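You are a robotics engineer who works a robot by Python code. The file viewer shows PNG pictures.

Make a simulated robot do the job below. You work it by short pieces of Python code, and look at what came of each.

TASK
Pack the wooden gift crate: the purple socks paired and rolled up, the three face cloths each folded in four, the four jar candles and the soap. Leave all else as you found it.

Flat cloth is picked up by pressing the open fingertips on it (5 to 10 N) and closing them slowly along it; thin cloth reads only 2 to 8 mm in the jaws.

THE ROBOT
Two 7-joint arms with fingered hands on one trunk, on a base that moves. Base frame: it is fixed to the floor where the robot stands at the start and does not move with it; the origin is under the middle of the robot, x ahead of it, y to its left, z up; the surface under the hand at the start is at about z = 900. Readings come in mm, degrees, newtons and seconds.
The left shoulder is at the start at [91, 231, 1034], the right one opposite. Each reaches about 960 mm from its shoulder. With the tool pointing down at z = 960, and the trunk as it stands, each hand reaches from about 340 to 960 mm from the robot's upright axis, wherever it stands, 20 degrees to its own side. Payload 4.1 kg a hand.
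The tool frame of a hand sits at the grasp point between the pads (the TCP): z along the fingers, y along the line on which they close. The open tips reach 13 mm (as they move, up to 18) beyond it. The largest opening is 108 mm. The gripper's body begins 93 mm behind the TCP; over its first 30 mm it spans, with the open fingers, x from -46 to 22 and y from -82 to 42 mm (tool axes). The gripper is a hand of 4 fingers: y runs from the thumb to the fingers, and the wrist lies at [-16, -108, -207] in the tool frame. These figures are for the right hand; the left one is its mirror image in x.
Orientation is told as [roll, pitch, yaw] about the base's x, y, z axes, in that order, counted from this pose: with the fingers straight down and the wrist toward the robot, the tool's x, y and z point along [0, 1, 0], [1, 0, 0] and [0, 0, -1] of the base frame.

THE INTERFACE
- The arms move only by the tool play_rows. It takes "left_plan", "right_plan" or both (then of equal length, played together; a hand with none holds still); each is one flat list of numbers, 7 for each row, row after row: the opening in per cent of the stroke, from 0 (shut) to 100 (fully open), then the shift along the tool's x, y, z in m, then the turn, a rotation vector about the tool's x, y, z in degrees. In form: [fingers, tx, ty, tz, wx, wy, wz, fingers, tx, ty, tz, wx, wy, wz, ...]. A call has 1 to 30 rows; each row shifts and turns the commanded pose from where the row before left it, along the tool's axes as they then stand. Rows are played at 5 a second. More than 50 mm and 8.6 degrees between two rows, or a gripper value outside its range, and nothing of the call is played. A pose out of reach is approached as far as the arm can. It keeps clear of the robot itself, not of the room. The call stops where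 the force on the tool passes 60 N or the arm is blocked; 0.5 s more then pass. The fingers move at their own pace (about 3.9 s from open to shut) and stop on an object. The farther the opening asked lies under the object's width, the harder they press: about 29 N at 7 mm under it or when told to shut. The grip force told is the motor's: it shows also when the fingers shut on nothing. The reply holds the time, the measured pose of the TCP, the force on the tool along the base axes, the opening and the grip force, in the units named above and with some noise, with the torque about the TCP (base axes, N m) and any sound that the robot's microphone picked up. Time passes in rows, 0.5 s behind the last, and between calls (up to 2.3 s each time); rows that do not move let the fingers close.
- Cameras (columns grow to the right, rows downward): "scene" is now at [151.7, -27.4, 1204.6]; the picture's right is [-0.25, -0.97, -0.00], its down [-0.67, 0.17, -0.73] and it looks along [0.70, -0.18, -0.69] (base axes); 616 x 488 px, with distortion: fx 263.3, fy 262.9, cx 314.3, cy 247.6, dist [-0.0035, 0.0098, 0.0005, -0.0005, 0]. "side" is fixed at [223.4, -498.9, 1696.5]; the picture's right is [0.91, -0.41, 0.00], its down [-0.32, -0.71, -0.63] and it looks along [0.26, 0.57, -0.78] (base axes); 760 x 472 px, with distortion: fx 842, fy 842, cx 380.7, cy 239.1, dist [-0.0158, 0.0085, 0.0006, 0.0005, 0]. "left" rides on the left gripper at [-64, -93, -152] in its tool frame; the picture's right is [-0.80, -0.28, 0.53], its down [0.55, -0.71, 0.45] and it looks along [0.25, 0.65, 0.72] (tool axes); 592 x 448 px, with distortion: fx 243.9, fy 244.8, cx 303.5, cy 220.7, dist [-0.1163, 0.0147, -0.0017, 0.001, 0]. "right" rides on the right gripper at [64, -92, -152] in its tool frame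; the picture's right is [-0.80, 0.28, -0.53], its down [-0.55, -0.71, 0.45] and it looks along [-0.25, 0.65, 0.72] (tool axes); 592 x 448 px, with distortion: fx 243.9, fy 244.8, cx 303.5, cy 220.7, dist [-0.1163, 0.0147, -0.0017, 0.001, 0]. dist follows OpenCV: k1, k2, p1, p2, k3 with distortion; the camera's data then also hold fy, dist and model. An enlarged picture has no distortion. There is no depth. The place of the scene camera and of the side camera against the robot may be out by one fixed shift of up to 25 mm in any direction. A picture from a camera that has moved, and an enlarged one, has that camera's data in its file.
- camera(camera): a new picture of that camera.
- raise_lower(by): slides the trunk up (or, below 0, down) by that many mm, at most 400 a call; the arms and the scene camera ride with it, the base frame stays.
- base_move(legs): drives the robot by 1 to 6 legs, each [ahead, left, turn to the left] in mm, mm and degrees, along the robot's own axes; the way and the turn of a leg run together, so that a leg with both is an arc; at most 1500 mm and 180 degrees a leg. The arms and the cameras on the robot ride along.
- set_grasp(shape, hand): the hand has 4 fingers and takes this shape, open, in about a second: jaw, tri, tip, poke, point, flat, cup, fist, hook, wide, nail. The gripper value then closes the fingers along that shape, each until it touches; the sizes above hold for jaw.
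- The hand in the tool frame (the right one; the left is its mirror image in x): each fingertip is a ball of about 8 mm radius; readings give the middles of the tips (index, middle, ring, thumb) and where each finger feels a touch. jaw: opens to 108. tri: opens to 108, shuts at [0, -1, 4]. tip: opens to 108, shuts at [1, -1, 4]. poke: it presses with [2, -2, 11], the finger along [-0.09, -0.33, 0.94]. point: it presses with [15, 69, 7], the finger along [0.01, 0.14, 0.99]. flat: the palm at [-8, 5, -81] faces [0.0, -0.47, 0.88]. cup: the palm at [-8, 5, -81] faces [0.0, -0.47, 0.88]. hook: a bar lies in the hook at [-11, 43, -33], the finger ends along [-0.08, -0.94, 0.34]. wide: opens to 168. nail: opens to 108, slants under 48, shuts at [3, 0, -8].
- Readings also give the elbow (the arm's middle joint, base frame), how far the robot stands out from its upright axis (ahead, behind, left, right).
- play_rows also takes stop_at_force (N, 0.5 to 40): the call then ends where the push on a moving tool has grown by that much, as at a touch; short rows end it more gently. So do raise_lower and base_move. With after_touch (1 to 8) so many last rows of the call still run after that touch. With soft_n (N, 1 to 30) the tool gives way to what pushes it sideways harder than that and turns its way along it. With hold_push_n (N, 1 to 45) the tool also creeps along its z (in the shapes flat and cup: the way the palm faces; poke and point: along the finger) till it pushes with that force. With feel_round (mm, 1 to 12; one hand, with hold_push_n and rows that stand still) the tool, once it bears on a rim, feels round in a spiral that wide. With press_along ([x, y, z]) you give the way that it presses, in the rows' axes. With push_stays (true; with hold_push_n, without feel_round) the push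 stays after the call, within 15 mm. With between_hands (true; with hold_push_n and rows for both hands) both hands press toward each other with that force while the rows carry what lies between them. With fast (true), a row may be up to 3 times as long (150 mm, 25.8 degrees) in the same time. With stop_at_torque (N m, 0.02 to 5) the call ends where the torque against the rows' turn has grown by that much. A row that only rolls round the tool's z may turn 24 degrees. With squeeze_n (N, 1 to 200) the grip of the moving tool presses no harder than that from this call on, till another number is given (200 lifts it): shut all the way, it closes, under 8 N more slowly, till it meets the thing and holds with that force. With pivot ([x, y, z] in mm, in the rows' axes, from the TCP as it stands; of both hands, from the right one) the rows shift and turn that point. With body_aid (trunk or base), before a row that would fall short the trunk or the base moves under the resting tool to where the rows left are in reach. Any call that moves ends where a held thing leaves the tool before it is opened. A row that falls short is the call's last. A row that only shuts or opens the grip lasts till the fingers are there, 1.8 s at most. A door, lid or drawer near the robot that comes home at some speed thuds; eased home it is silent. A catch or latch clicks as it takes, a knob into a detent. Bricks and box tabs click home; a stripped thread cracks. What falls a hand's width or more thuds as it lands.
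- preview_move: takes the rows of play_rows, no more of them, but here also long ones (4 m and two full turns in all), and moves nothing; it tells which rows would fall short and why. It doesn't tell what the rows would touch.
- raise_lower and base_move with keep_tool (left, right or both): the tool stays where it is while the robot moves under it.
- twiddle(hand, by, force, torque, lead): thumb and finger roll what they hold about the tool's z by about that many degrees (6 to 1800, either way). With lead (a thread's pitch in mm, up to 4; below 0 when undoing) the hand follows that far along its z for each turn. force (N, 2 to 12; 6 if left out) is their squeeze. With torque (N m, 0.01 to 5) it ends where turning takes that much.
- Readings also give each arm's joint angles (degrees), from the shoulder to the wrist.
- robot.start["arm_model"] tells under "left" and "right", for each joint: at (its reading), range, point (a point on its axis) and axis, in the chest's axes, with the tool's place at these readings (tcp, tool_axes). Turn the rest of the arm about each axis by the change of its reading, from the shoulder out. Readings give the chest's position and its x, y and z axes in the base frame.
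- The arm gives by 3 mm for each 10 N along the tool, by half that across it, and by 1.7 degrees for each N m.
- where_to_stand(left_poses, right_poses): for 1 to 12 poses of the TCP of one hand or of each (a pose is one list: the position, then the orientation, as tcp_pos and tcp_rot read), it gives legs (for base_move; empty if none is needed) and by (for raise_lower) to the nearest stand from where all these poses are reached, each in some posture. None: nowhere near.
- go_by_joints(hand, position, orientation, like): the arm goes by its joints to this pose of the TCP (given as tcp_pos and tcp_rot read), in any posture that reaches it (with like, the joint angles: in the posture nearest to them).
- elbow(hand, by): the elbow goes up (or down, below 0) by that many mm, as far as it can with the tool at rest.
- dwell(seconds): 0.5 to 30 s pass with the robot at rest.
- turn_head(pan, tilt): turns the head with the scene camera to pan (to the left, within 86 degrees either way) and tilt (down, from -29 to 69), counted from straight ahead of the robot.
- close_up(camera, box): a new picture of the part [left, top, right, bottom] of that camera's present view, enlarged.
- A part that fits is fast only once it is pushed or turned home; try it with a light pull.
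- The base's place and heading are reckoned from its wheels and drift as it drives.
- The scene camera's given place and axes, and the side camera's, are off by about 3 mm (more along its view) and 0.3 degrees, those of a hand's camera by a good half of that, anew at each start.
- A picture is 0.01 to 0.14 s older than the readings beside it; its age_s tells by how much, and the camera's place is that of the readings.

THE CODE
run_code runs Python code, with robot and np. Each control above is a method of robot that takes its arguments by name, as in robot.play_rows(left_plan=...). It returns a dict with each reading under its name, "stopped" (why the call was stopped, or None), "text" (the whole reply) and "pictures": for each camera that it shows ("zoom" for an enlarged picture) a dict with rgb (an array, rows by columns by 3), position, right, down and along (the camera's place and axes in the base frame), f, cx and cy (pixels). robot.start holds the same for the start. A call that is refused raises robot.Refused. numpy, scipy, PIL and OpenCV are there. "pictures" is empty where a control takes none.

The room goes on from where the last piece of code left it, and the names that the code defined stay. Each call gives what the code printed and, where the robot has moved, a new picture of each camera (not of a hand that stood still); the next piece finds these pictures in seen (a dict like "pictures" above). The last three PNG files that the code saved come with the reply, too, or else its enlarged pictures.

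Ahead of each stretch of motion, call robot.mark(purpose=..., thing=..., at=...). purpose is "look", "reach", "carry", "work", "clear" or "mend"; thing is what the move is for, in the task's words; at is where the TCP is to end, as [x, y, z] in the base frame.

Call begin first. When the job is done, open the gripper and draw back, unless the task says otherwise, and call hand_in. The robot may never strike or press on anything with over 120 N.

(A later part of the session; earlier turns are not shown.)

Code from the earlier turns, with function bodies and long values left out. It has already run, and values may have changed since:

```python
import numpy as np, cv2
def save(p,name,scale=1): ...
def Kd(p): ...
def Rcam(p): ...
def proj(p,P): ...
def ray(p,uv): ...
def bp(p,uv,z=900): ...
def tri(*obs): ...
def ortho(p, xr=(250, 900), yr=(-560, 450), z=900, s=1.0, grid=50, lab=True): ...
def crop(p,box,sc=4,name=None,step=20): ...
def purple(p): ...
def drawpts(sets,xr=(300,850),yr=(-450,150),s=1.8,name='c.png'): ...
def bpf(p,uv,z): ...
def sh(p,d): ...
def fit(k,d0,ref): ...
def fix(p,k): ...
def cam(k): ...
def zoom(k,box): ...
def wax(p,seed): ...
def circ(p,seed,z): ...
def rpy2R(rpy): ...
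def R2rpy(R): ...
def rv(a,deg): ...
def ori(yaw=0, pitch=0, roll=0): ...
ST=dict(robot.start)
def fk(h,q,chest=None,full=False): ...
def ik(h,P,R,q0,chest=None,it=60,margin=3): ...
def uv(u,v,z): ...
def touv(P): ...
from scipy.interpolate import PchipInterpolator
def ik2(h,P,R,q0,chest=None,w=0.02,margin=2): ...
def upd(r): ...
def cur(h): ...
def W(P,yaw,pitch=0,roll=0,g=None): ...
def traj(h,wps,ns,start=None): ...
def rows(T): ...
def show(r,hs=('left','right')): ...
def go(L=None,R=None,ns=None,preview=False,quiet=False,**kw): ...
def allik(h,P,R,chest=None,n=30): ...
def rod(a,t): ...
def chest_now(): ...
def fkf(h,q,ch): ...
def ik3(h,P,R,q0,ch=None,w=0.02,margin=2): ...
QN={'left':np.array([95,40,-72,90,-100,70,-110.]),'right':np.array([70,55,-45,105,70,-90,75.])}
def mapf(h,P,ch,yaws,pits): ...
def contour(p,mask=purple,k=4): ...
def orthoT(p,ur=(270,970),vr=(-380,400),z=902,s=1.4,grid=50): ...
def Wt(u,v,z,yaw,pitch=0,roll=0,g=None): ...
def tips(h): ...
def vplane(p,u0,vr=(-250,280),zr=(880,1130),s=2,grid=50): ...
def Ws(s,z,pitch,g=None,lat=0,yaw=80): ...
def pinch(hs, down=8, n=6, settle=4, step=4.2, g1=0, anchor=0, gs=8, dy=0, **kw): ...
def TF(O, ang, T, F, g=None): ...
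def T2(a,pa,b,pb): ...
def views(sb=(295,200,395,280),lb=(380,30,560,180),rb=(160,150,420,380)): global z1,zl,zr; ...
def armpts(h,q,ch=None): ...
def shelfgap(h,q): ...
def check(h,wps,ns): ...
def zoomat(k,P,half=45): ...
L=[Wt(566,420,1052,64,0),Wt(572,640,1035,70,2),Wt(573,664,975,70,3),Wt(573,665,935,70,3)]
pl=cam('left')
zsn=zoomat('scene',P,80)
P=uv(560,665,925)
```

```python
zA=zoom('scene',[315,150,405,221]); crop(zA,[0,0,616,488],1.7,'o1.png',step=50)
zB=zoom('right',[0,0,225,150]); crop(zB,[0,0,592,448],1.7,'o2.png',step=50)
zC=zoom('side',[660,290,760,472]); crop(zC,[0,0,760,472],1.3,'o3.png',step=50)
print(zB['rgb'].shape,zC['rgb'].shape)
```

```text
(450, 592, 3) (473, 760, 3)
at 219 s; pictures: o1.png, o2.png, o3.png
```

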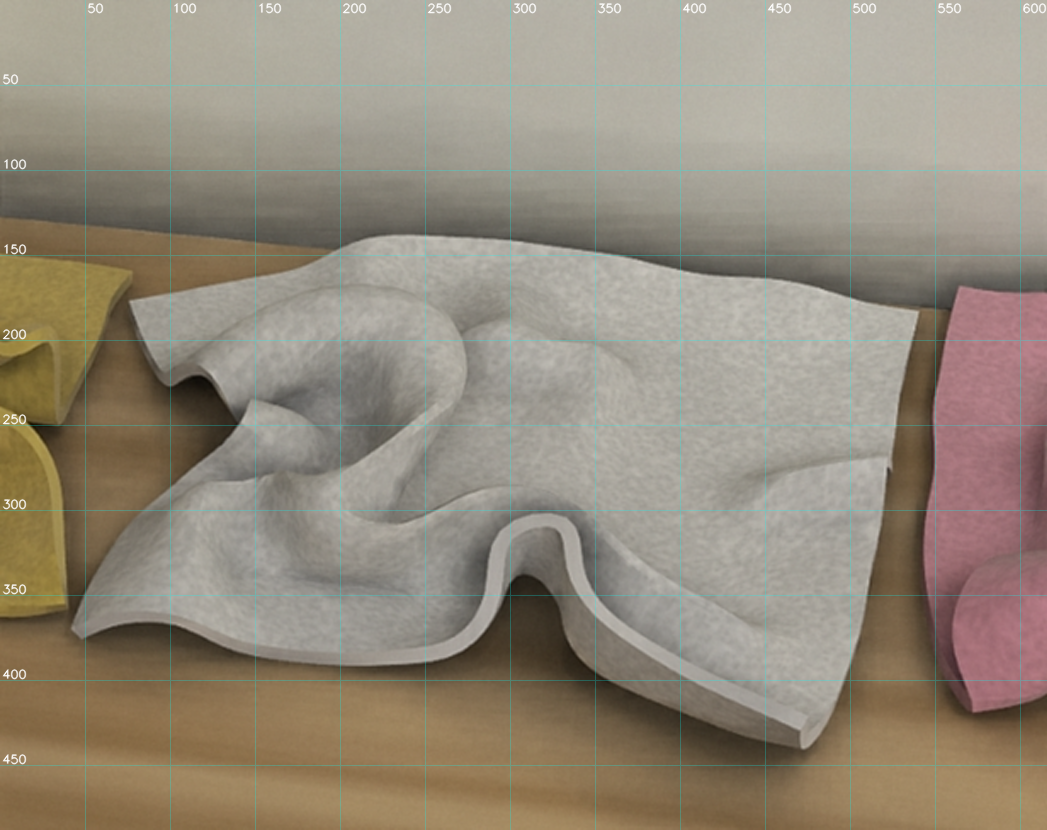

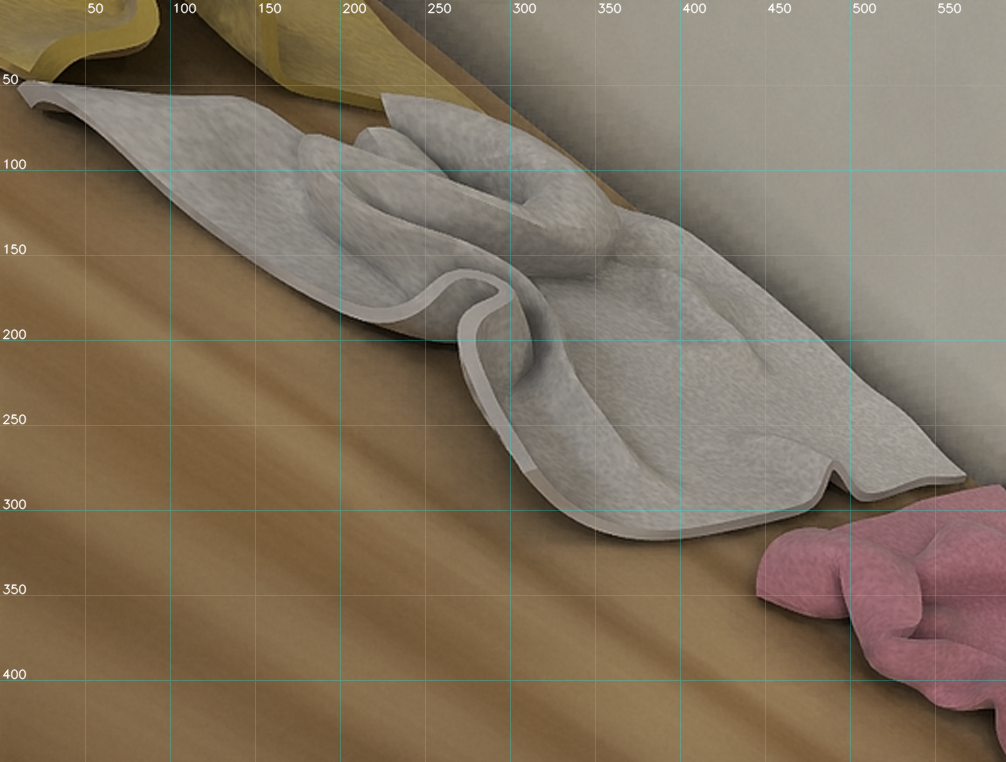

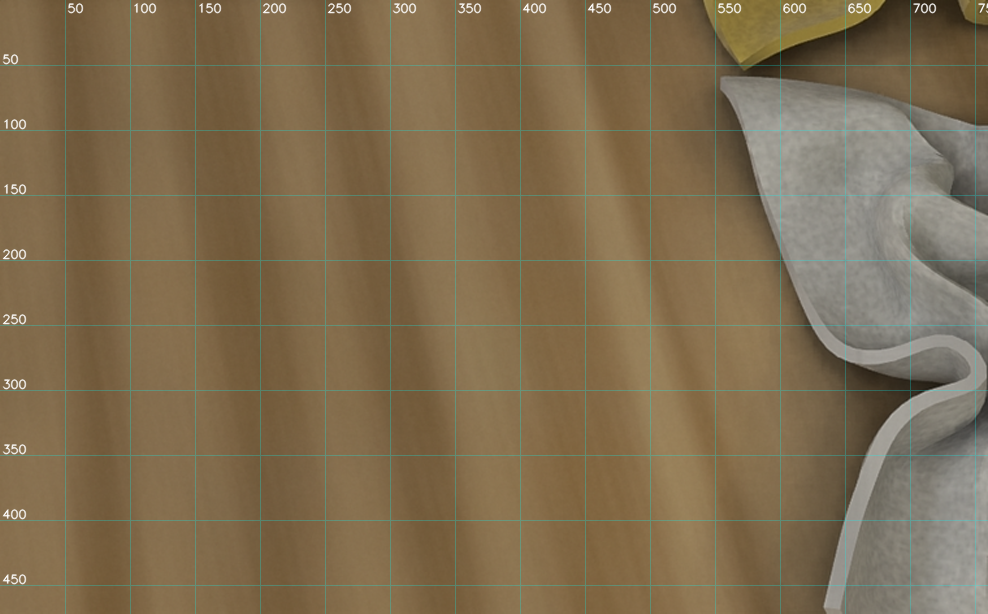

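```python
print('NL',T2(zA,(43,369),zB,(11,51)),T2(zA,(43,369),zC,(555,60)))
print('NR',T2(zA,(474,426),zB,(312,275)))
print('FL',T2(zA,(77,177),zB,(225,56)))
print('FR',T2(zA,(540,183),zB,(567,278)))
print('ridge',T2(zA,(320,305),zB,(293,170)),T2(zA,(320,305),zC,(752,285)))
print('small ridge right',T2(zA,(523,270),zB,(490,271)))
# edges by epipolar matching of polylines
def edge3(a,pa,b,pb,n=40):
    def dens(p,m):
        p=np.array(p,float); t=np.r_[0,np.cumsum(np.linalg.norm(np.diff(p,axis=0),axis=1))]
        return PchipInterpolator(t,p)(np.linspace(0,t[-1],m))
    A=dens(pa,n*4); B=dens(pb,n*4); ra=ray(a,A); rb=ray(b,B); oa=np.array(a['position'],float); ob=np.array(b['position'],float)
    cr=np.cross(ra[:,None],rb[None]); D=np.abs(cr@(ob-oa))/np.linalg.norm(cr,axis=2)
    C=D.copy(); N=len(A)
    for i in range(N):
        for j in range(N):
            if i or j: C[i,j]+=min(C[i-1,j]+.6 if i else 1e9,C[i,j-1]+.6 if j else 1e9,C[i-1,j-1] if i and j else 1e9)
    i=j=N-1; path=[(i,j)]
    while i or j:
        o=[(C[i-1,j-1] if i and j else 1e9,i-1,j-1),(C[i-1,j]+.6 if i else 1e9,i-1,j),(C[i,j-1]+.6 if j else 1e9,i,j-1)]; _,i,j=min(o); path.append((i,j))
    path=path[::-1]; idx=path[::8]+[path[-1]]
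    return touv(np.array([tri((a,A[i]),(b,B[j]))[0] for i,j in idx]))
E=edge3(zA,[(45,372),(85,362),(140,382),(210,388),(265,383),(290,355),(295,318),(320,305),(337,325),(345,355),(400,393),(474,426)],zB,[(14,55),(40,60),(100,115),(170,165),(220,186),(245,175),(270,161),(297,172),(275,190),(275,215),(295,250),(312,275)])
print(E.tolist(),np.linalg.norm(np.diff(E,axis=0),axis=1).sum())
```

```text
NL ([758.4, 101.8, 904.5], [0.0, 0.0]) ([756.8, 101.3, 905.4], [0.5, 0.5])
NR ([720.6, -91.6, 931.1], [0.4, 0.4])
FL ([877.3, 102.9, 918.6], [8.0, 8.0])
FR ([939.8, -132.5, 906.7], [0.5, 0.5])
ridge ([787.8, -21.9, 932.7], [1.3, 1.3]) ([786.5, -22.5, 934.3], [1.2, 1.2])
small ridge right ([840.8, -117.1, 925.2], [0.1, 0.1])
[[758.1, 100.9, 903.3], [758.1, 88.7, 910.1], [759.6, 81.3, 911.1], [760.8, 75.5, 908.3], [758.7, 66.3, 905.7], [758.5, 58.8, 903.0], [755.8, 46.3, 904.5], [753.4, 33.7, 906.5], [760.2, 32.3, 900.6], [762.7, 24.5, 899.5], [762.2, 11.7, 902.5], [759.1, 0.0, 908.8], [762.1, -8.6, 916.7], [771.4, -11.1, 924.1], [783.7, -11.6, 929.5], [788.7, -22.2, 932.8], [775.0, -30.4, 933.7], [761.7, -34.4, 929.6], [753.0, -42.1, 927.6], [741.7, -53.0, 930.6], [735.5, -63.8, 929.7], [730.9, -74.5, 928.6], [725.8, -85.3, 928.2], [720.6, -91.6, 931.1]] 268.8005517464871
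at 219 s; pictures: none, as the robot has not moved
```

```python
print('left edge',edge3(zA,[(43,369),(62,335),(82,308),(105,288),(128,265)],zC,[(555,60),(600,60),(640,65),(680,76),(725,90)],n=14).tolist())
print('right edge',edge3(zA,[(474,426),(478,436),(492,410),(505,365),(518,310),(523,270)],zB,[(312,275),(335,298),(375,315),(425,311),(475,299),(490,271)],n=16).tolist())
print('hump',T2(zA,(165,282),zC,(695,160)))
ch=chest_now(); QN['left']=np.array([80,35,-80,70,-105,50,-130.]); QN['right']=np.array([60,45,-65,95,45,-65,65.])
for h,P in [('left',uv(777,85,913)),('left',uv(790,285,913)),('right',uv(735,-78,917)),('left',uv(640,110,1150)),('right',uv(640,-90,1150)),('left',uv(560,110,1000)),('right',uv(560,-90,1000)),('left',uv(700,110,925)),('right',uv(700,-90,925))]:
    mapf(h,P,ch,[-65,-50,-35,-20,-5,10,25],[15,0,-15,-30,-45])
```

```text
left edge [[756.8, 101.3, 905.4], [767.0, 99.9, 905.6], [775.7, 96.5, 909.3], [785.0, 93.3, 910.8], [794.8, 90.2, 910.4], [803.3, 85.4, 911.3], [810.3, 79.1, 914.4], [815.8, 72.9, 918.7], [811.4, 68.5, 927.1]]
right edge [[720.6, -91.6, 931.1], [728.2, -94.9, 919.6], [739.2, -98.6, 909.4], [753.6, -103.2, 904.2], [770.7, -107.4, 902.9], [788.0, -110.8, 902.2], [805.5, -114.0, 901.8], [819.8, -116.6, 903.5], [831.9, -118.2, 908.5], [837.7, -117.9, 917.4], [840.8, -117.1, 925.2]]
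hump ([794.1, 44.9, 925.8], [8.3, 8.3])
left [777.  85. 913.]  yaw:  -65  -50  -35  -20   -5   10   25
      pitch   15                 14    2   29   20   25   31   27
      pitch    0                  .    .   15   41   40   34   21
      pitch  -15                  .    .    .    9   12    6    2
      pitch  -30                  .    .    .    .    .    .    .
      pitch  -45                  .    .    .    .    .    .    .
left [790. 285. 913.]  yaw:  -65  -50  -35  -20   -5   10   25
      pitch   15                 13   14    .   29   21   25   32
      pitch    0                  .    .    .   15   41   41   35
      pitch  -15                  .    .    .    .   10   15   10
      pitch  -30                  .    .    .    .    .    .    .
      pitch  -45                  .    .    .    .    .    .    .
right [735. -78. 917.]  yaw:  -65  -50  -35  -20   -5   10   25
      pitch   15                 16   25   37   51   54   54   57
      pitch    0                 22   29   38   48   58   59   62
      pitch  -15                 28   33   39   44   49   52   52
      pitch  -30                 30   33   35   37   38   39   39
      pitch  -45                 29    .    .    .    .    .    .
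left [ 640.  110. 1150.]  yaw:  -65  -50  -35  -20   -5   10   25
      pitch   15                  .   33   38   33   34   27   23
      pitch    0                  .   17   39   46   38   32   27
      pitch  -15                  .    7   25   40   37   33   29
      pitch  -30                  .    .   15   30   29   29   28
      pitch  -45                  .    .    3   17   19   22   24
right [ 640.  -90. 1150.]  yaw:  -65  -50  -35  -20   -5   10   25
      pitch   15                 11   12   16   19   18   20   23
      pitch    0                 15   17   21   25   26   27   30
      pitch  -15                 19   21   24   27   31   33   35
      pitch  -30                 21   22   23   23   24   24   24
      pitch  -45                 21   19   18   16   15   15   15
left [ 560.  110. 1000.]  yaw:  -65  -50  -35  -20   -5   10   25
      pitch   15                 32   22   13   12   20   22   20
      pitch    0                 13   39   36   34   36   30   27
      pitch  -15                  4   25   44   48   42   38   34
      pitch  -30                  .   14   30   42   41   40   39
      pitch  -45                  .    6   19   32   34   36   39
right [ 560.  -90. 1000.]  yaw:  -65  -50  -35  -20   -5   10   25
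      pitch   15                  5    5    8   14   13   14   17
      pitch    0                 11   13   17   16   16   16   18
      pitch  -15                 18   21   22   22   23   23   25
      pitch  -30                 25   27   28   30   31   33   34
      pitch  -45                 30   28   27   26   25   24   24
left [700. 110. 925.]  yaw:  -65  -50  -35  -20   -5   10   25
      pitch   15                 23   35   16   12   18   26   32
      pitch    0                  .    8   38   39   37   40   39
      pitch  -15                  .    .   16   36   52   47   42
      pitch  -30                  .    .    .   15   32   35   37
      pitch  -45                  .    .    .    .    .    .   13
right [700. -90. 925.]  yaw:  -65  -50  -35  -20   -5   10   25
      pitch   15                 11   20   32   46   45   46   48
      pitch    0                 18   25   34   44   48   49   52
      pitch  -15                 25   30   36   42   47   51   52
      pitch  -30                 29   31   33   35   36   37   37
      pitch  -45                 28   27   26   26   25   23   27
at 219 s; pictures: none, as the robot has not moved
```

```python
L=[Wt(590,400,1035,32,0,0,55),Wt(695,170,1000,-10,0,-3,33),Wt(779,81,945,-28,1,-6,33),Wt(781,79,924,-28,1,-6,33)]
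R=[Wt(630,-300,1008,-21,6,4,38),Wt(695,-160,992,-23,8,10,38),Wt(736,-80,950,-25,10,15,38),Wt(738,-78,926,-25,10,15,38)]
ns=[8,8,6,3]
check('left',L,ns); check('right',R,ns); go(L=L,R=R,ns=ns,preview=True)
```

```text
left shelf/wall gap [69, 71, 75, 77, 70, 58, 42, 26, 16, 20, 47, 67, 83, 86]
right shelf/wall gap [335, 329, 316, 298, 279, 255, 224, 192, 167, 149, 141, 146, 161, 164]
left max step 39.9 max turn 5.8
right max step 21.8 max turn 1.2
every row is in reach
left fingertips at the last pose, as now bent (base frame): [[800.0, -224.0, 923.0], [810.0, -207.0, 921.0], [818.0, -192.0, 923.0], [722.0, -166.0, 921.0]]
right fingertips at the last pose, as now bent (base frame): [[695.0, -329.0, 928.0], [688.0, -347.0, 924.0], [681.0, -363.0, 924.0], [641.0, -317.0, 917.0]]
at 219 s; pictures: scene, side
```

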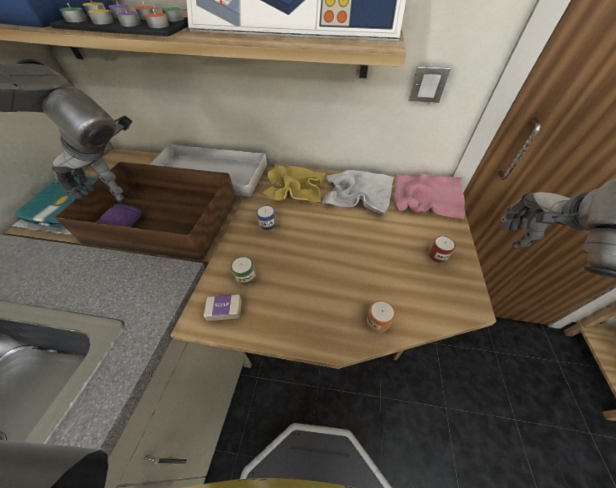

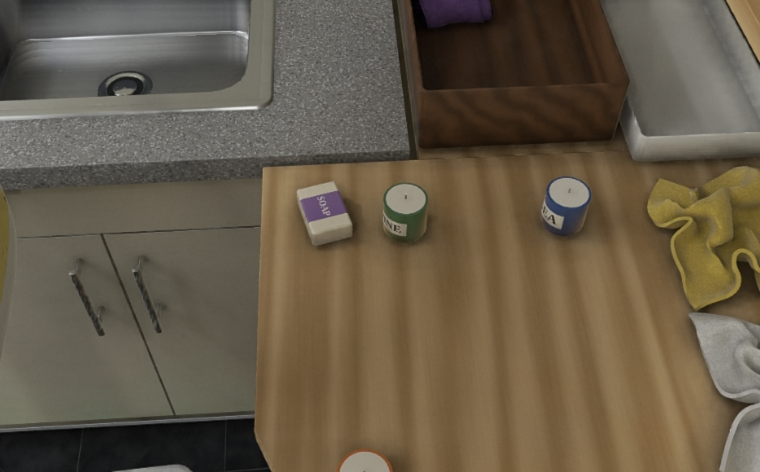

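```python
L=[Wt(575,400,1033,30,0,0,55),Wt(655,165,990,-12,2,-3,33),Wt(776,82,945,-28,1,-6,33),Wt(781,79,926,-28,1,-6,33)]
check('left',L,ns)
robot.mark(purpose='reach',thing='white face cloth, near corners',at=uv(781,79,913).round().tolist())
r=go(L=L,R=R,ns=ns)
for h in('left','right'): print(tips(h).tolist())
save(zoomat('left',uv(781,79,910),110),'o1.png',1.2); save(zoomat('right',uv(738,-78,915),110),'o2.png',1.2); save(zoomat('scene',uv(770,0,920),70),'o3.png',1.4)
```

```text
left shelf/wall gap [69, 73, 82, 89, 87, 79, 71, 63, 56, 40, 51, 67, 82, 84]
t 224.8 stopped: None
  left pos [762.1, -192.6, 926.3] uv [782.   79.7] rot [-5.9, -1.1, -28.0] F [0.4, -0.2, 1.8] open 36.2 grip 0.1 q [  78   27  -88   47 -101   35 -144]
  right pos [666.7, -326.0, 925.7] uv [738.  -78.3] rot [14.9, -9.9, -24.9] F [1.4, 1.1, 0.1] open 40.7 grip 0.1 q [ 53  41 -71  92  17 -54  94]
  | left joints allow a turn about the tool's z of: [10.0, -60.0] | right joints allow a turn about the tool's z of: [80.0, -120.0]
[[806.4, 67.7, 923.1], [808.1, 85.6, 922.0], [812.0, 103.5, 923.8], [757.0, 85.5, 922.8]]
[[765.4, -70.4, 928.6], [765.5, -89.1, 923.5], [765.7, -107.1, 924.0], [710.8, -77.5, 917.7]]
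at 225 s; pictures: scene, right, left, side, o1.png, o2.png, o3.png
```

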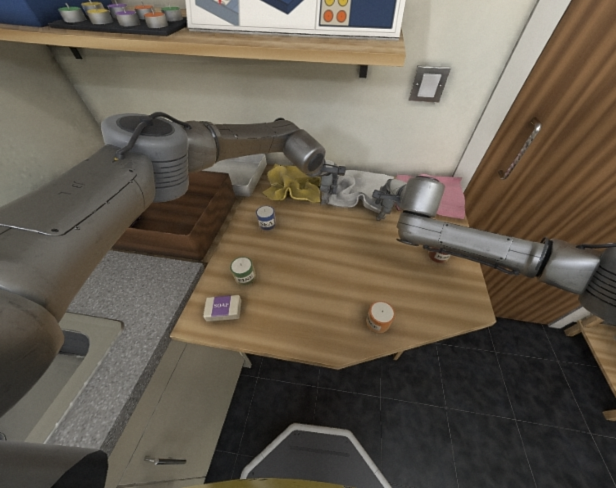

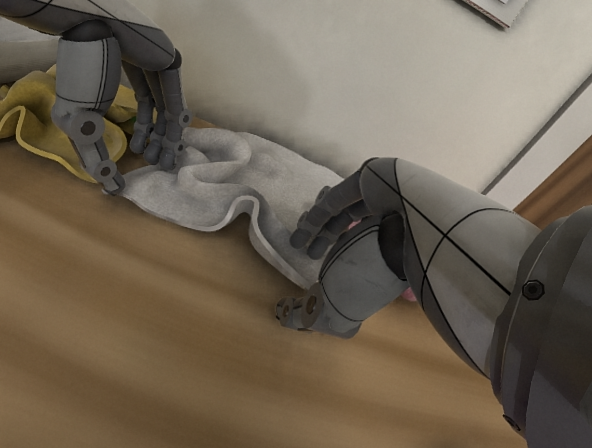

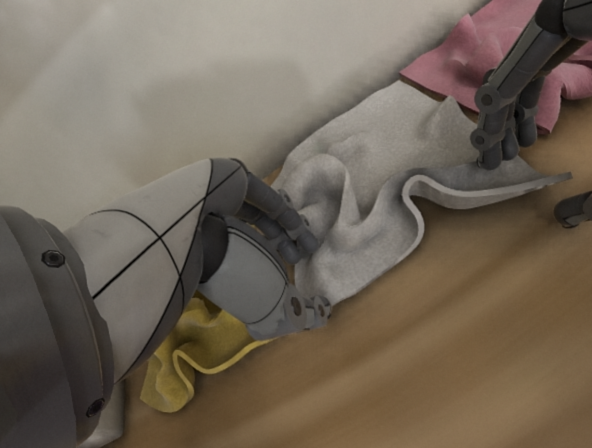

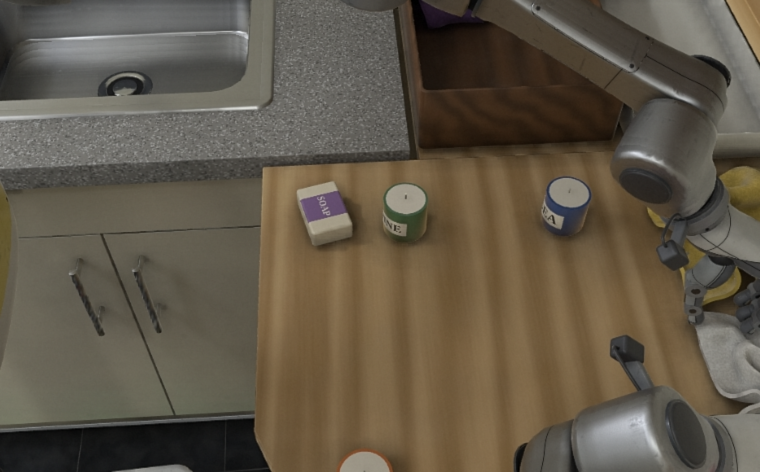

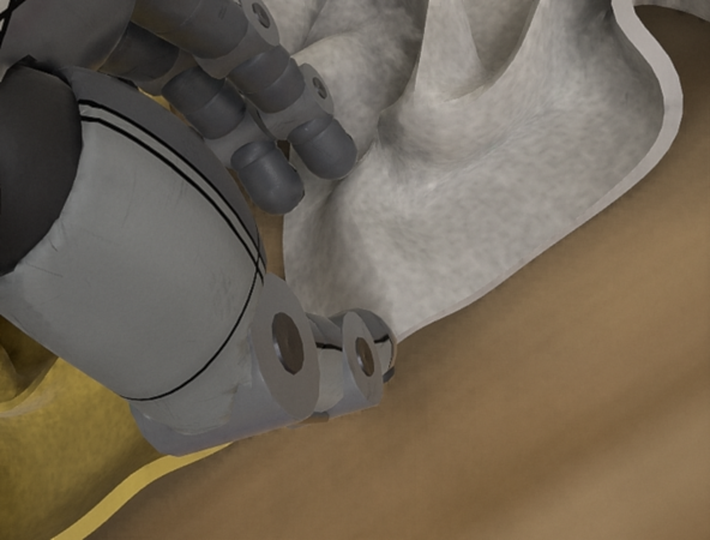

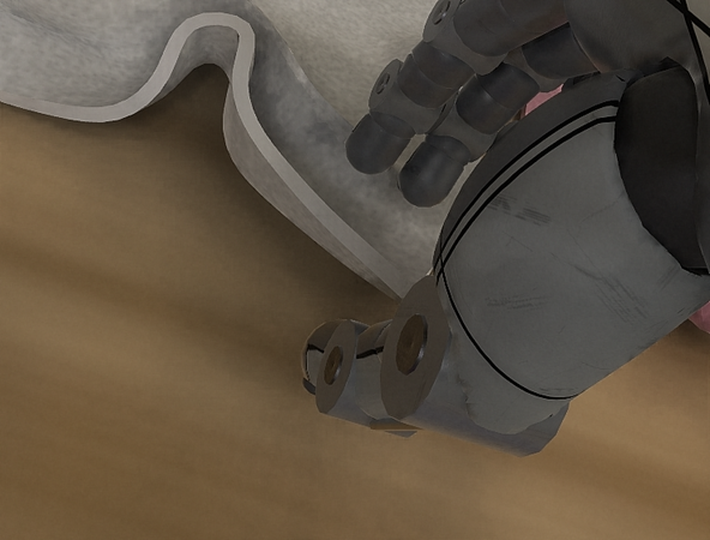

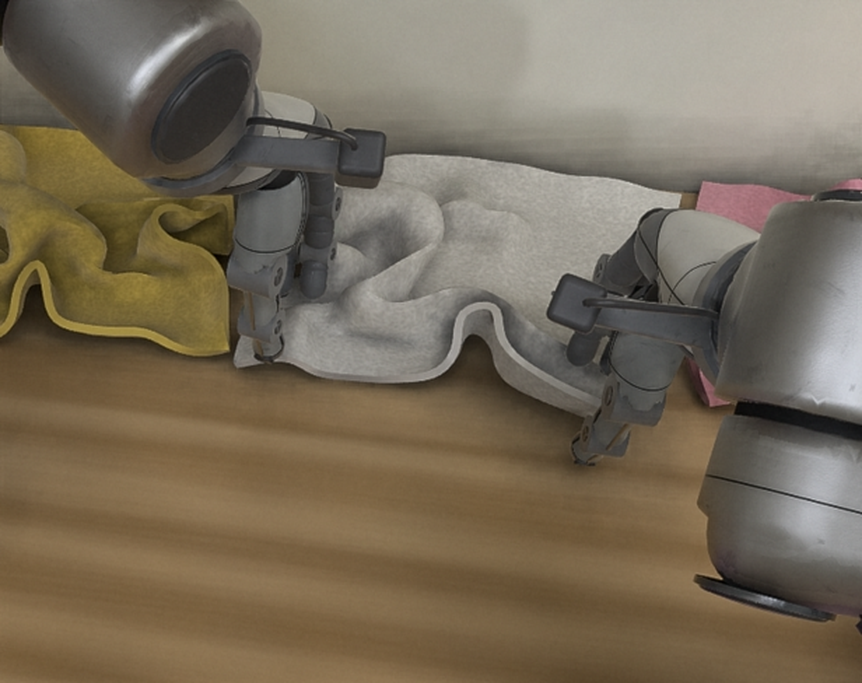

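```python
L=[Wt(781,74,912.5,-28,1,-6,33),Wt(781,74,912.5,-28,1,-6,33)]; R=[Wt(738,-78,918,-25,10,15,38),Wt(738,-78,918,-25,10,15,38)]
r=go(L=L,R=R,ns=[3,1])
L=[Wt(780,74,912.5,-28,1,-6,0)]*2; R=[Wt(738,-78,918,-25,8,15,0)]*2
r=go(L=L,R=R,ns=[9,1],squeeze_n=10)
for h in('left','right'): print(ST[h+'_fingertips'],tips(h).tolist())
save(zoomat('left',uv(781,74,910),110),'o1.png',1.2); save(zoomat('right',uv(738,-78,915),110),'o2.png',1.2); save(zoomat('scene',uv(770,0,920),70),'o3.png',1.4)
```

```text
t 226.1 stopped: None
  left pos [760.1, -197.7, 916.5] uv [781.9  74.2] rot [-6.2, -1.1, -27.8] F [0.2, 2.2, 5.8] open 36.7 grip 0.1 q [  78   26  -88   45 -101   35 -145]
  right pos [666.8, -325.5, 918.8] uv [737.9 -77.8] rot [14.9, -9.9, -24.9] F [0.4, 1.7, 2.7] open 40.7 grip 0.1 q [ 53  41 -71  91  16 -53  94]
  | right_touch: [-, -, -, [-9.1, -31.5, 11.8]] | left joints allow a turn about the tool's z of: [10.0, -60.0] | right joints allow a turn about the tool's z of: [80.0, -120.0]
t 229.3 stopped: None
  left pos [758.6, -198.5, 915.6] uv [780.7  72.9] rot [-6.4, -1.4, -27.9] F [3.3, -2.1, 11.6] open 12.2 grip 10.8 q [  78   26  -88   46 -101   34 -144]
  right pos [666.3, -327.0, 917.9] uv [738.  -79.4] rot [15.3, -8.3, -25.2] F [0.0, 2.7, 2.2] open 0.0 grip 10.1 q [ 53  41 -71  90  19 -53  93]
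  | left joints allow a turn about the tool's z of: [10.0, -60.0] | right joints allow a turn about the tool's z of: [120.0, -120.0]
[[-7.6, 11.9, 3.2], [10.3, 12.9, 3.1], [28.1, 9.1, -0.1], [-2.6, -5.7, 1.2]] [[791.5, 63.5, 913.6], [795.0, 80.9, 911.7], [793.7, 99.3, 912.8], [774.7, 71.0, 914.6]]
[[8.7, 2.6, 4.6], [-10.2, 4.0, 5.0], [-26.8, 0.1, 0.4], [1.1, -10.9, 4.9]] [[741.7, -70.1, 916.2], [742.2, -88.3, 911.0], [736.8, -105.1, 910.5], [728.1, -76.1, 911.9]]
at 229 s; pictures: scene, right, left, side, o1.png, o2.png, o3.png
```

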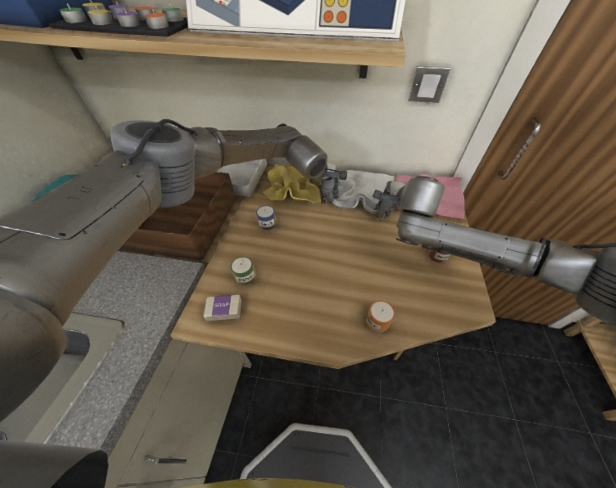

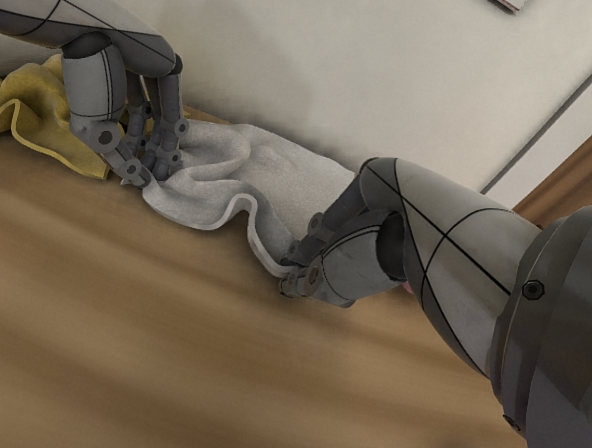

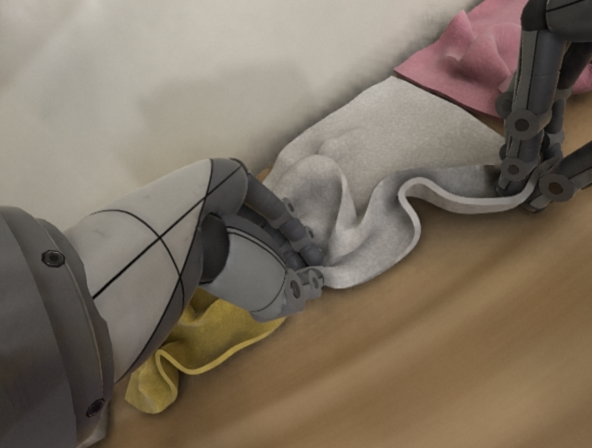

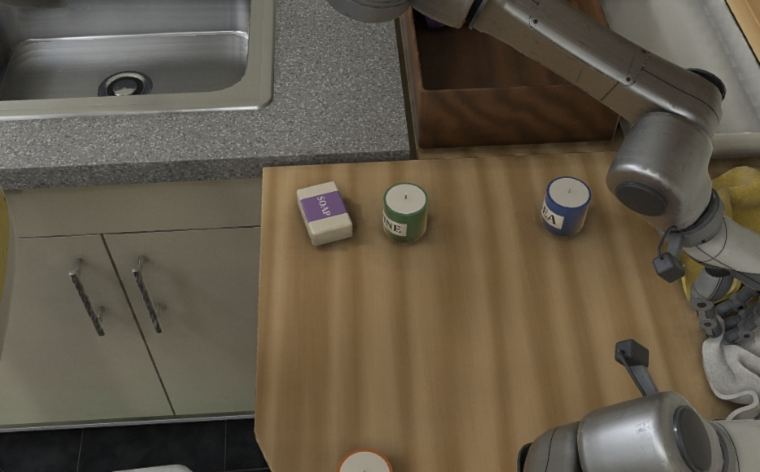

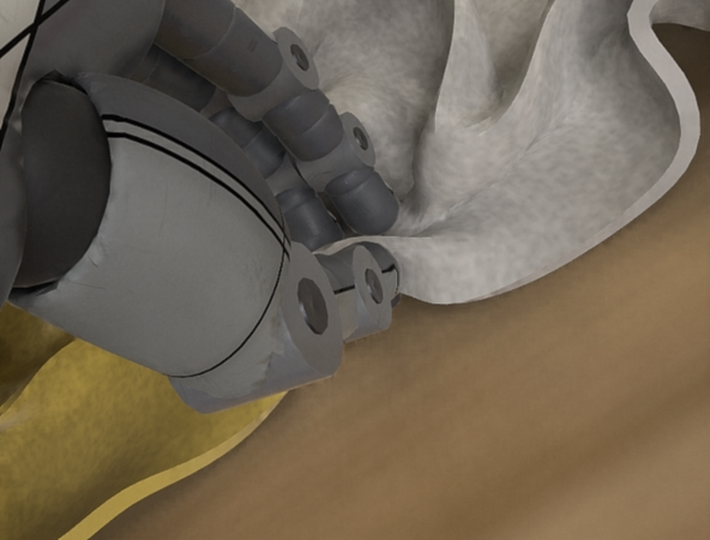

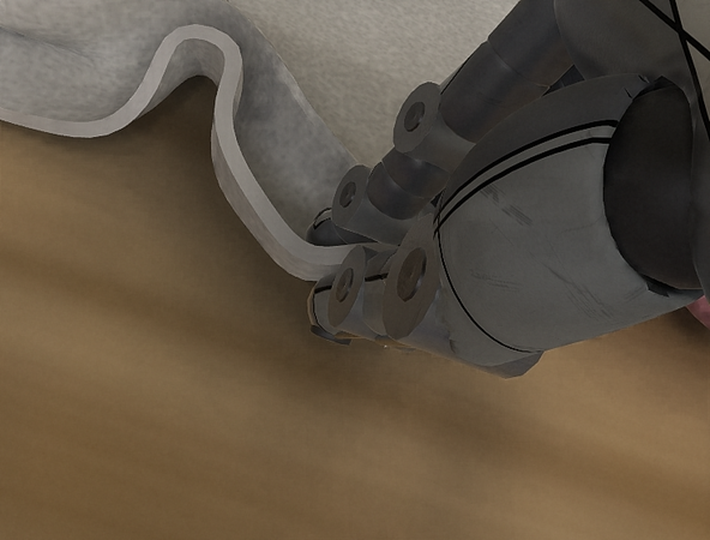

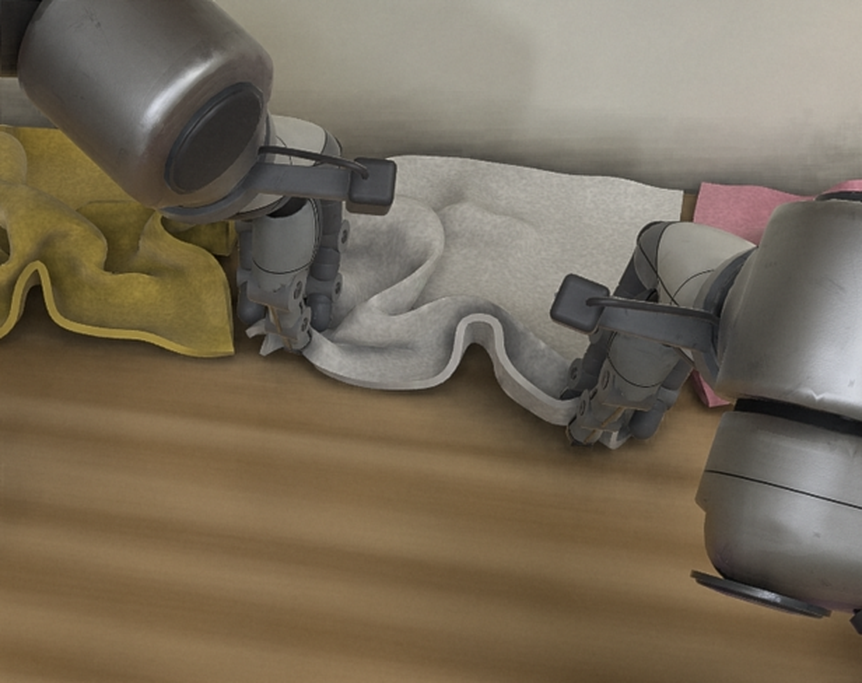

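```python
s=cam('scene'); d=cam('side'); l=cam('left'); r_=cam('right')
save(s,'o1.png',1.8); save(d,'o2.png',1.5)
save(np.hstack([l['rgb'],r_['rgb']]),'o3.png',1.3)
```

```text
at 229 s; pictures: o1.png, o2.png, o3.png
```

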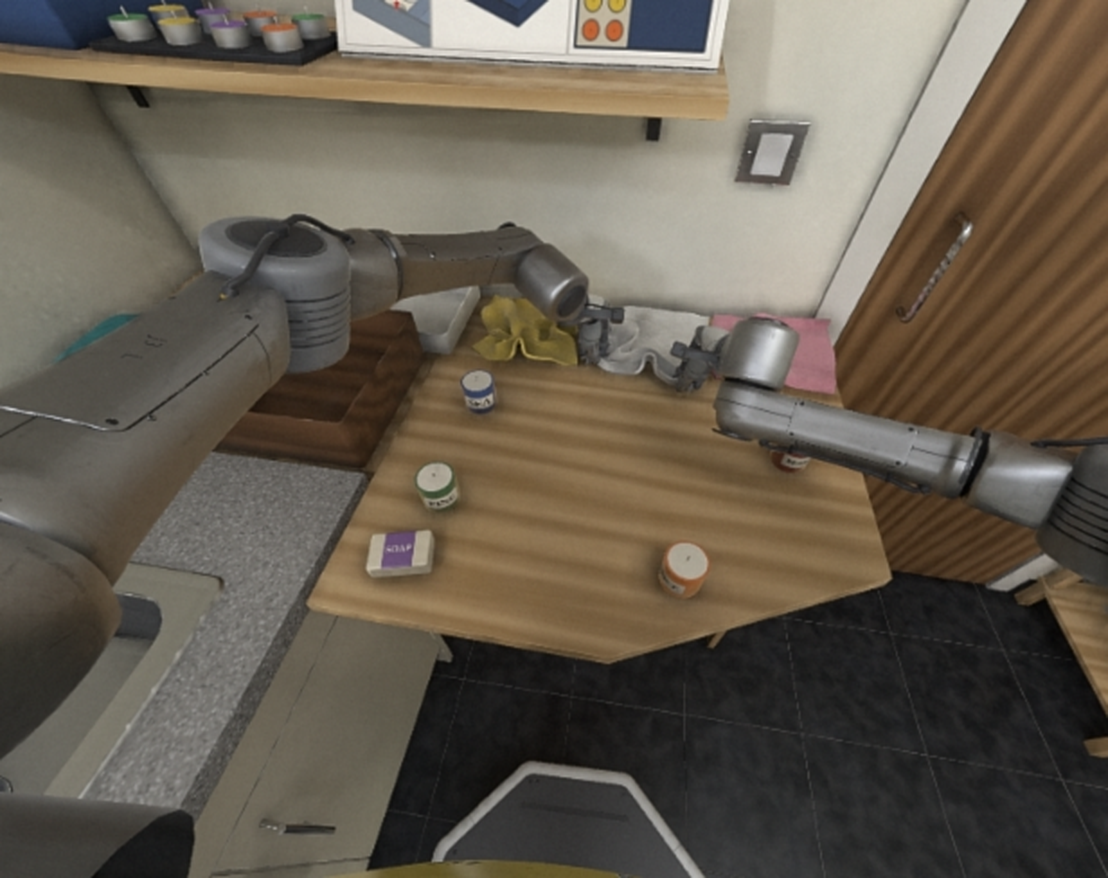

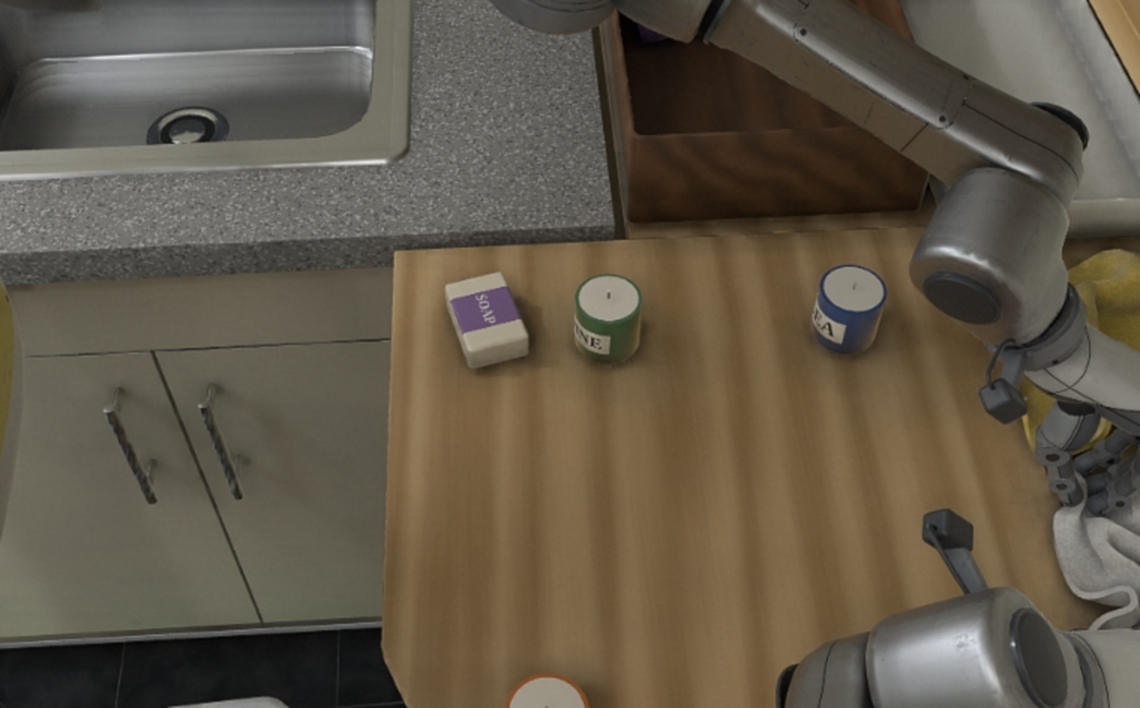

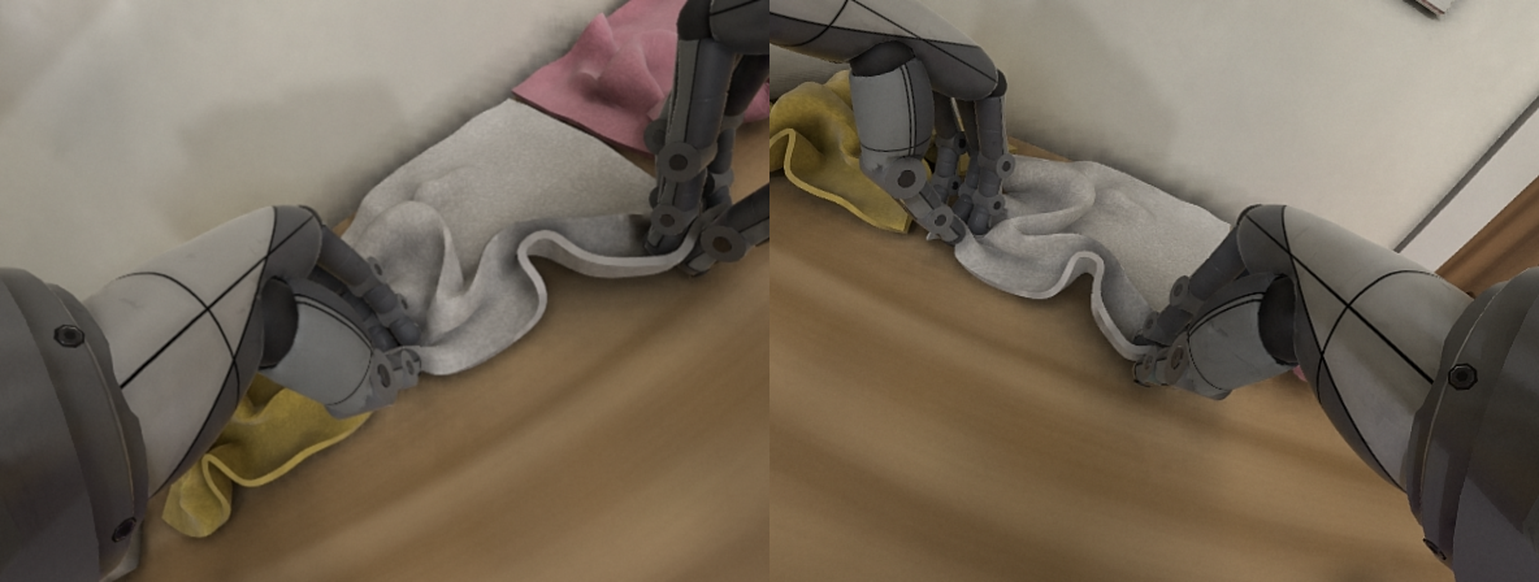

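```python
Lw=[Wt(745,88,985,-25,4,-6),Wt(680,104,1090,-22,10,-6),Wt(660,106,1160,-20,15,-6)]
Rw=[Wt(720,-84,985,-18,8,12),Wt(675,-90,1090,-8,10,8),Wt(660,-91,1160,-5,15,6)]
ns=[4,4,3]
go(L=Lw,R=Rw,ns=ns,preview=True)
check('left',Lw,ns);check('right',Rw,ns)
```

```text
left max step 33.7 max turn 2.2
right max step 31.1 max turn 2.9
every row is in reach
left fingertips at the last pose, as now bent (base frame): [[665.0, -139.0, 1156.0], [673.0, -123.0, 1154.0], [675.0, -104.0, 1155.0], [651.0, -127.0, 1153.0]]
right fingertips at the last pose, as now bent (base frame): [[595.0, -302.0, 1156.0], [594.0, -321.0, 1155.0], [588.0, -338.0, 1157.0], [581.0, -309.0, 1152.0]]
left shelf/wall gap [94, 69, 27, 2, 39, 60, 62]
right shelf/wall gap [168, 150, 121, 108, 90, 77, 78]
at 229 s; pictures: scene, side
```

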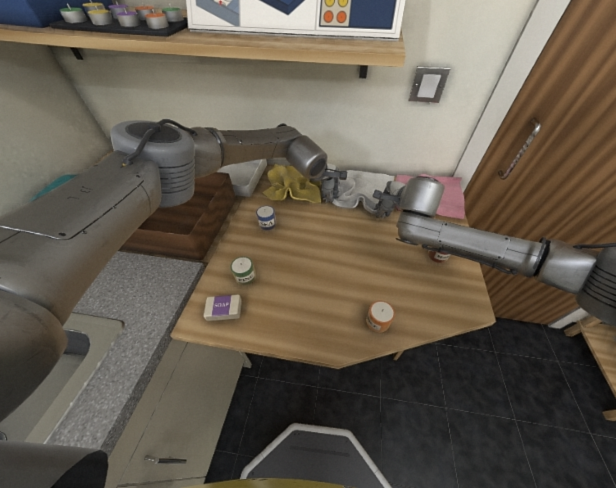

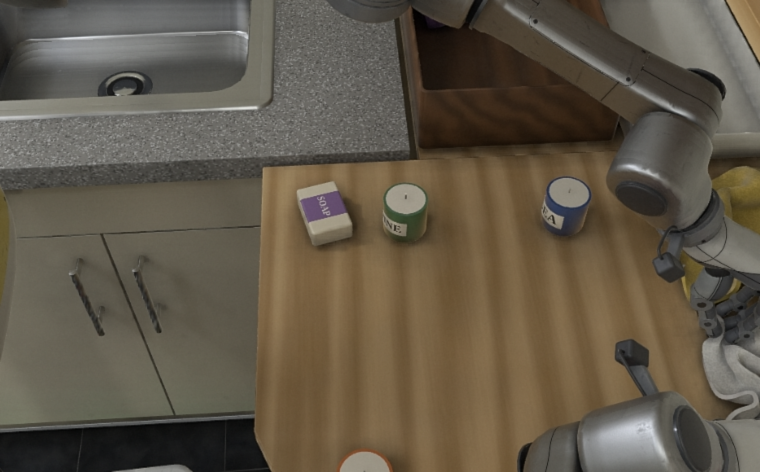

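```python
Lw=[Wt(725,88,975,-25,6,-6),Wt(655,104,1070,-22,14,-6),Wt(645,106,1160,-20,15,-6)]
Rw=[Wt(705,-84,975,-18,8,12),Wt(652,-90,1070,-8,12,8),Wt(645,-91,1160,-5,15,6)]
ns=[4,4,3]
check('left',Lw,ns)
robot.mark(purpose='work',thing='white face cloth',at=uv(645,106,1160).tolist())
r=go(L=Lw,R=Rw,ns=ns)
z1=zoom('scene',(230,80,450,254)); save(z1,'o1.png',1.5)
```

```text
left shelf/wall gap [94, 73, 40, 47, 80, 80, 76]
t 232.8 stopped: None
  left pos [641.9, -121.7, 1155.4] uv [644.8 105.2] rot [-5.4, -14.4, -20.4] F [0.2, -0.6, -0.3] open 6.3 grip 10.5 q [ 100   54  -88  105 -126   60  -95]
  right pos [575.3, -305.9, 1159.7] uv [645.2 -90.7] rot [5.8, -14.8, -5.0] F [0.0, 2.2, -1.2] open 0.0 grip 10.0 q [ 72  63 -69 125  39 -64  79]
  | left joints allow a turn about the tool's z of: [30.0, -300.0] | right joints allow a turn about the tool's z of: [100.0, -50.0]
at 233 s; pictures: scene, right, left, side, o1.png
```

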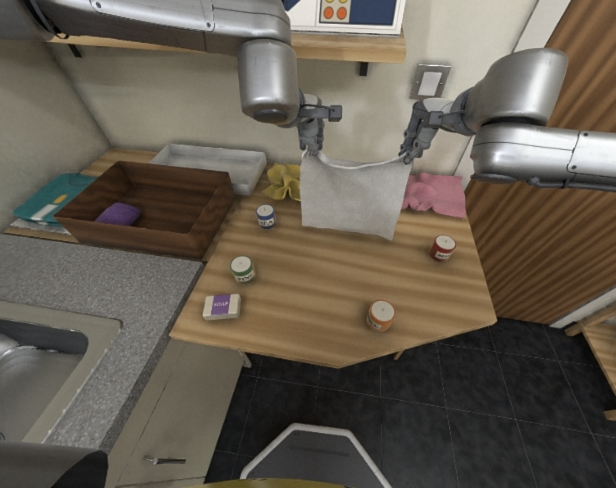

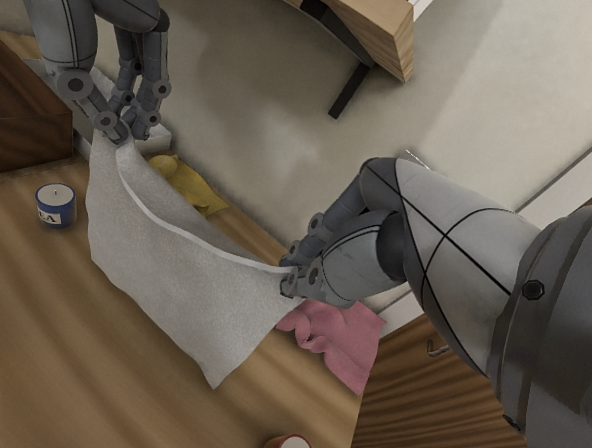

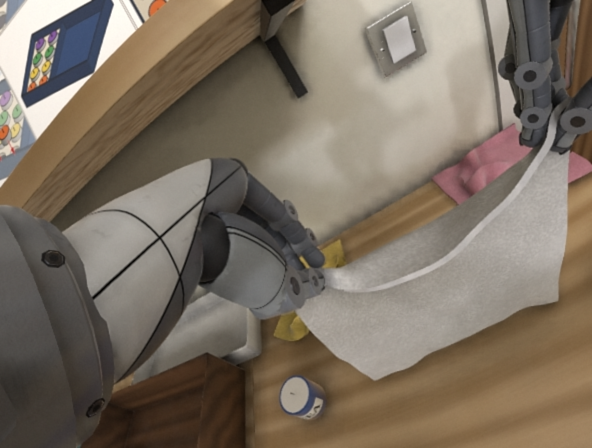

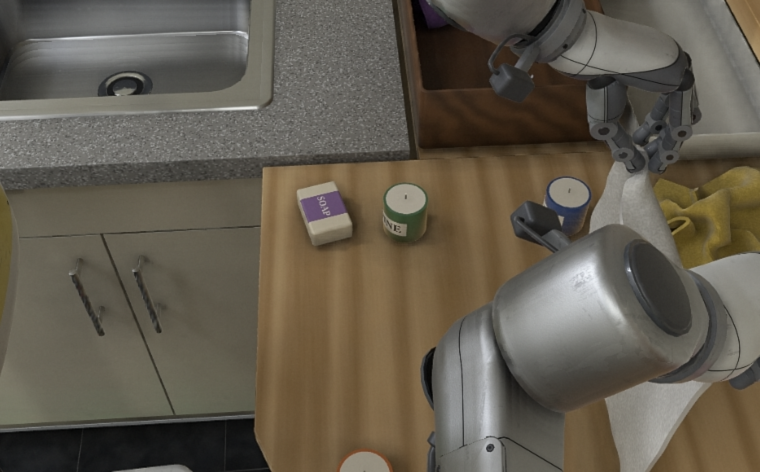

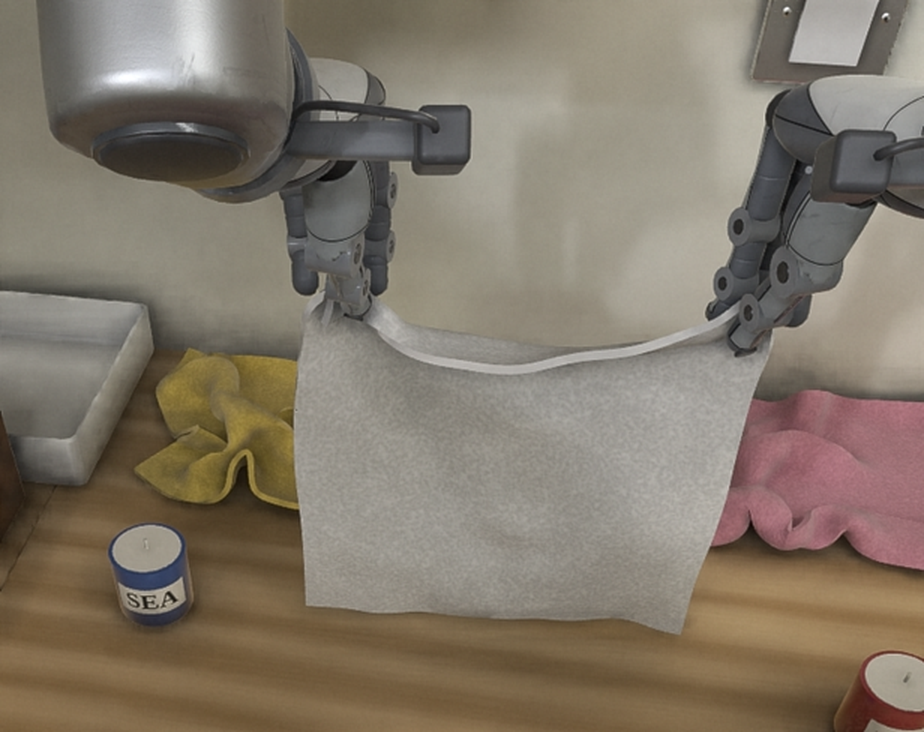

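```python
zl=zoom('left',(280,60,592,400)); save(zl,'o2.png',1.5)
zr=zoom('right',(60,80,360,400)); save(zr,'o3.png',1.5)
print(zl['rgb'].shape,zr['rgb'].shape,z1['rgb'].shape)
l=cam('left'); r_=cam('right'); s=cam('scene')
print(T2(l,(375,380),z1,(305/1.5,605/1.5)), T2(l,(558,302),z1,(682/1.5,633/1.5)),T2(r_,(213,389),z1,(682/1.5,633/1.5)),T2(r_,(92,260),z1,(305/1.5,605/1.5)))
print(tips('left'),tips('right'))
```

```text
(450, 592, 3) (450, 592, 3) (488, 616, 3)
([627.7, 135.8, 932.7], [0.6, 0.6]) ([603.8, -97.4, 965.4], [6.5, 6.5]) ([602.7, -104.3, 970.6], [2.0, 2.0]) ([632.1, 136.1, 926.5], [2.0, 2.0])
[[ 654.8   97.4 1155.9]
 [ 657.5  115.1 1153.8]
 [ 650.6  132.1 1155. ]
 [ 639.   104.  1151.6]] [[ 646.   -80.5 1157.4]
 [ 652.3  -98.6 1155. ]
 [ 653.  -116.2 1156.7]
 [ 635.8  -92.9 1152.5]]
at 235 s; pictures: o2.png, o3.png
```

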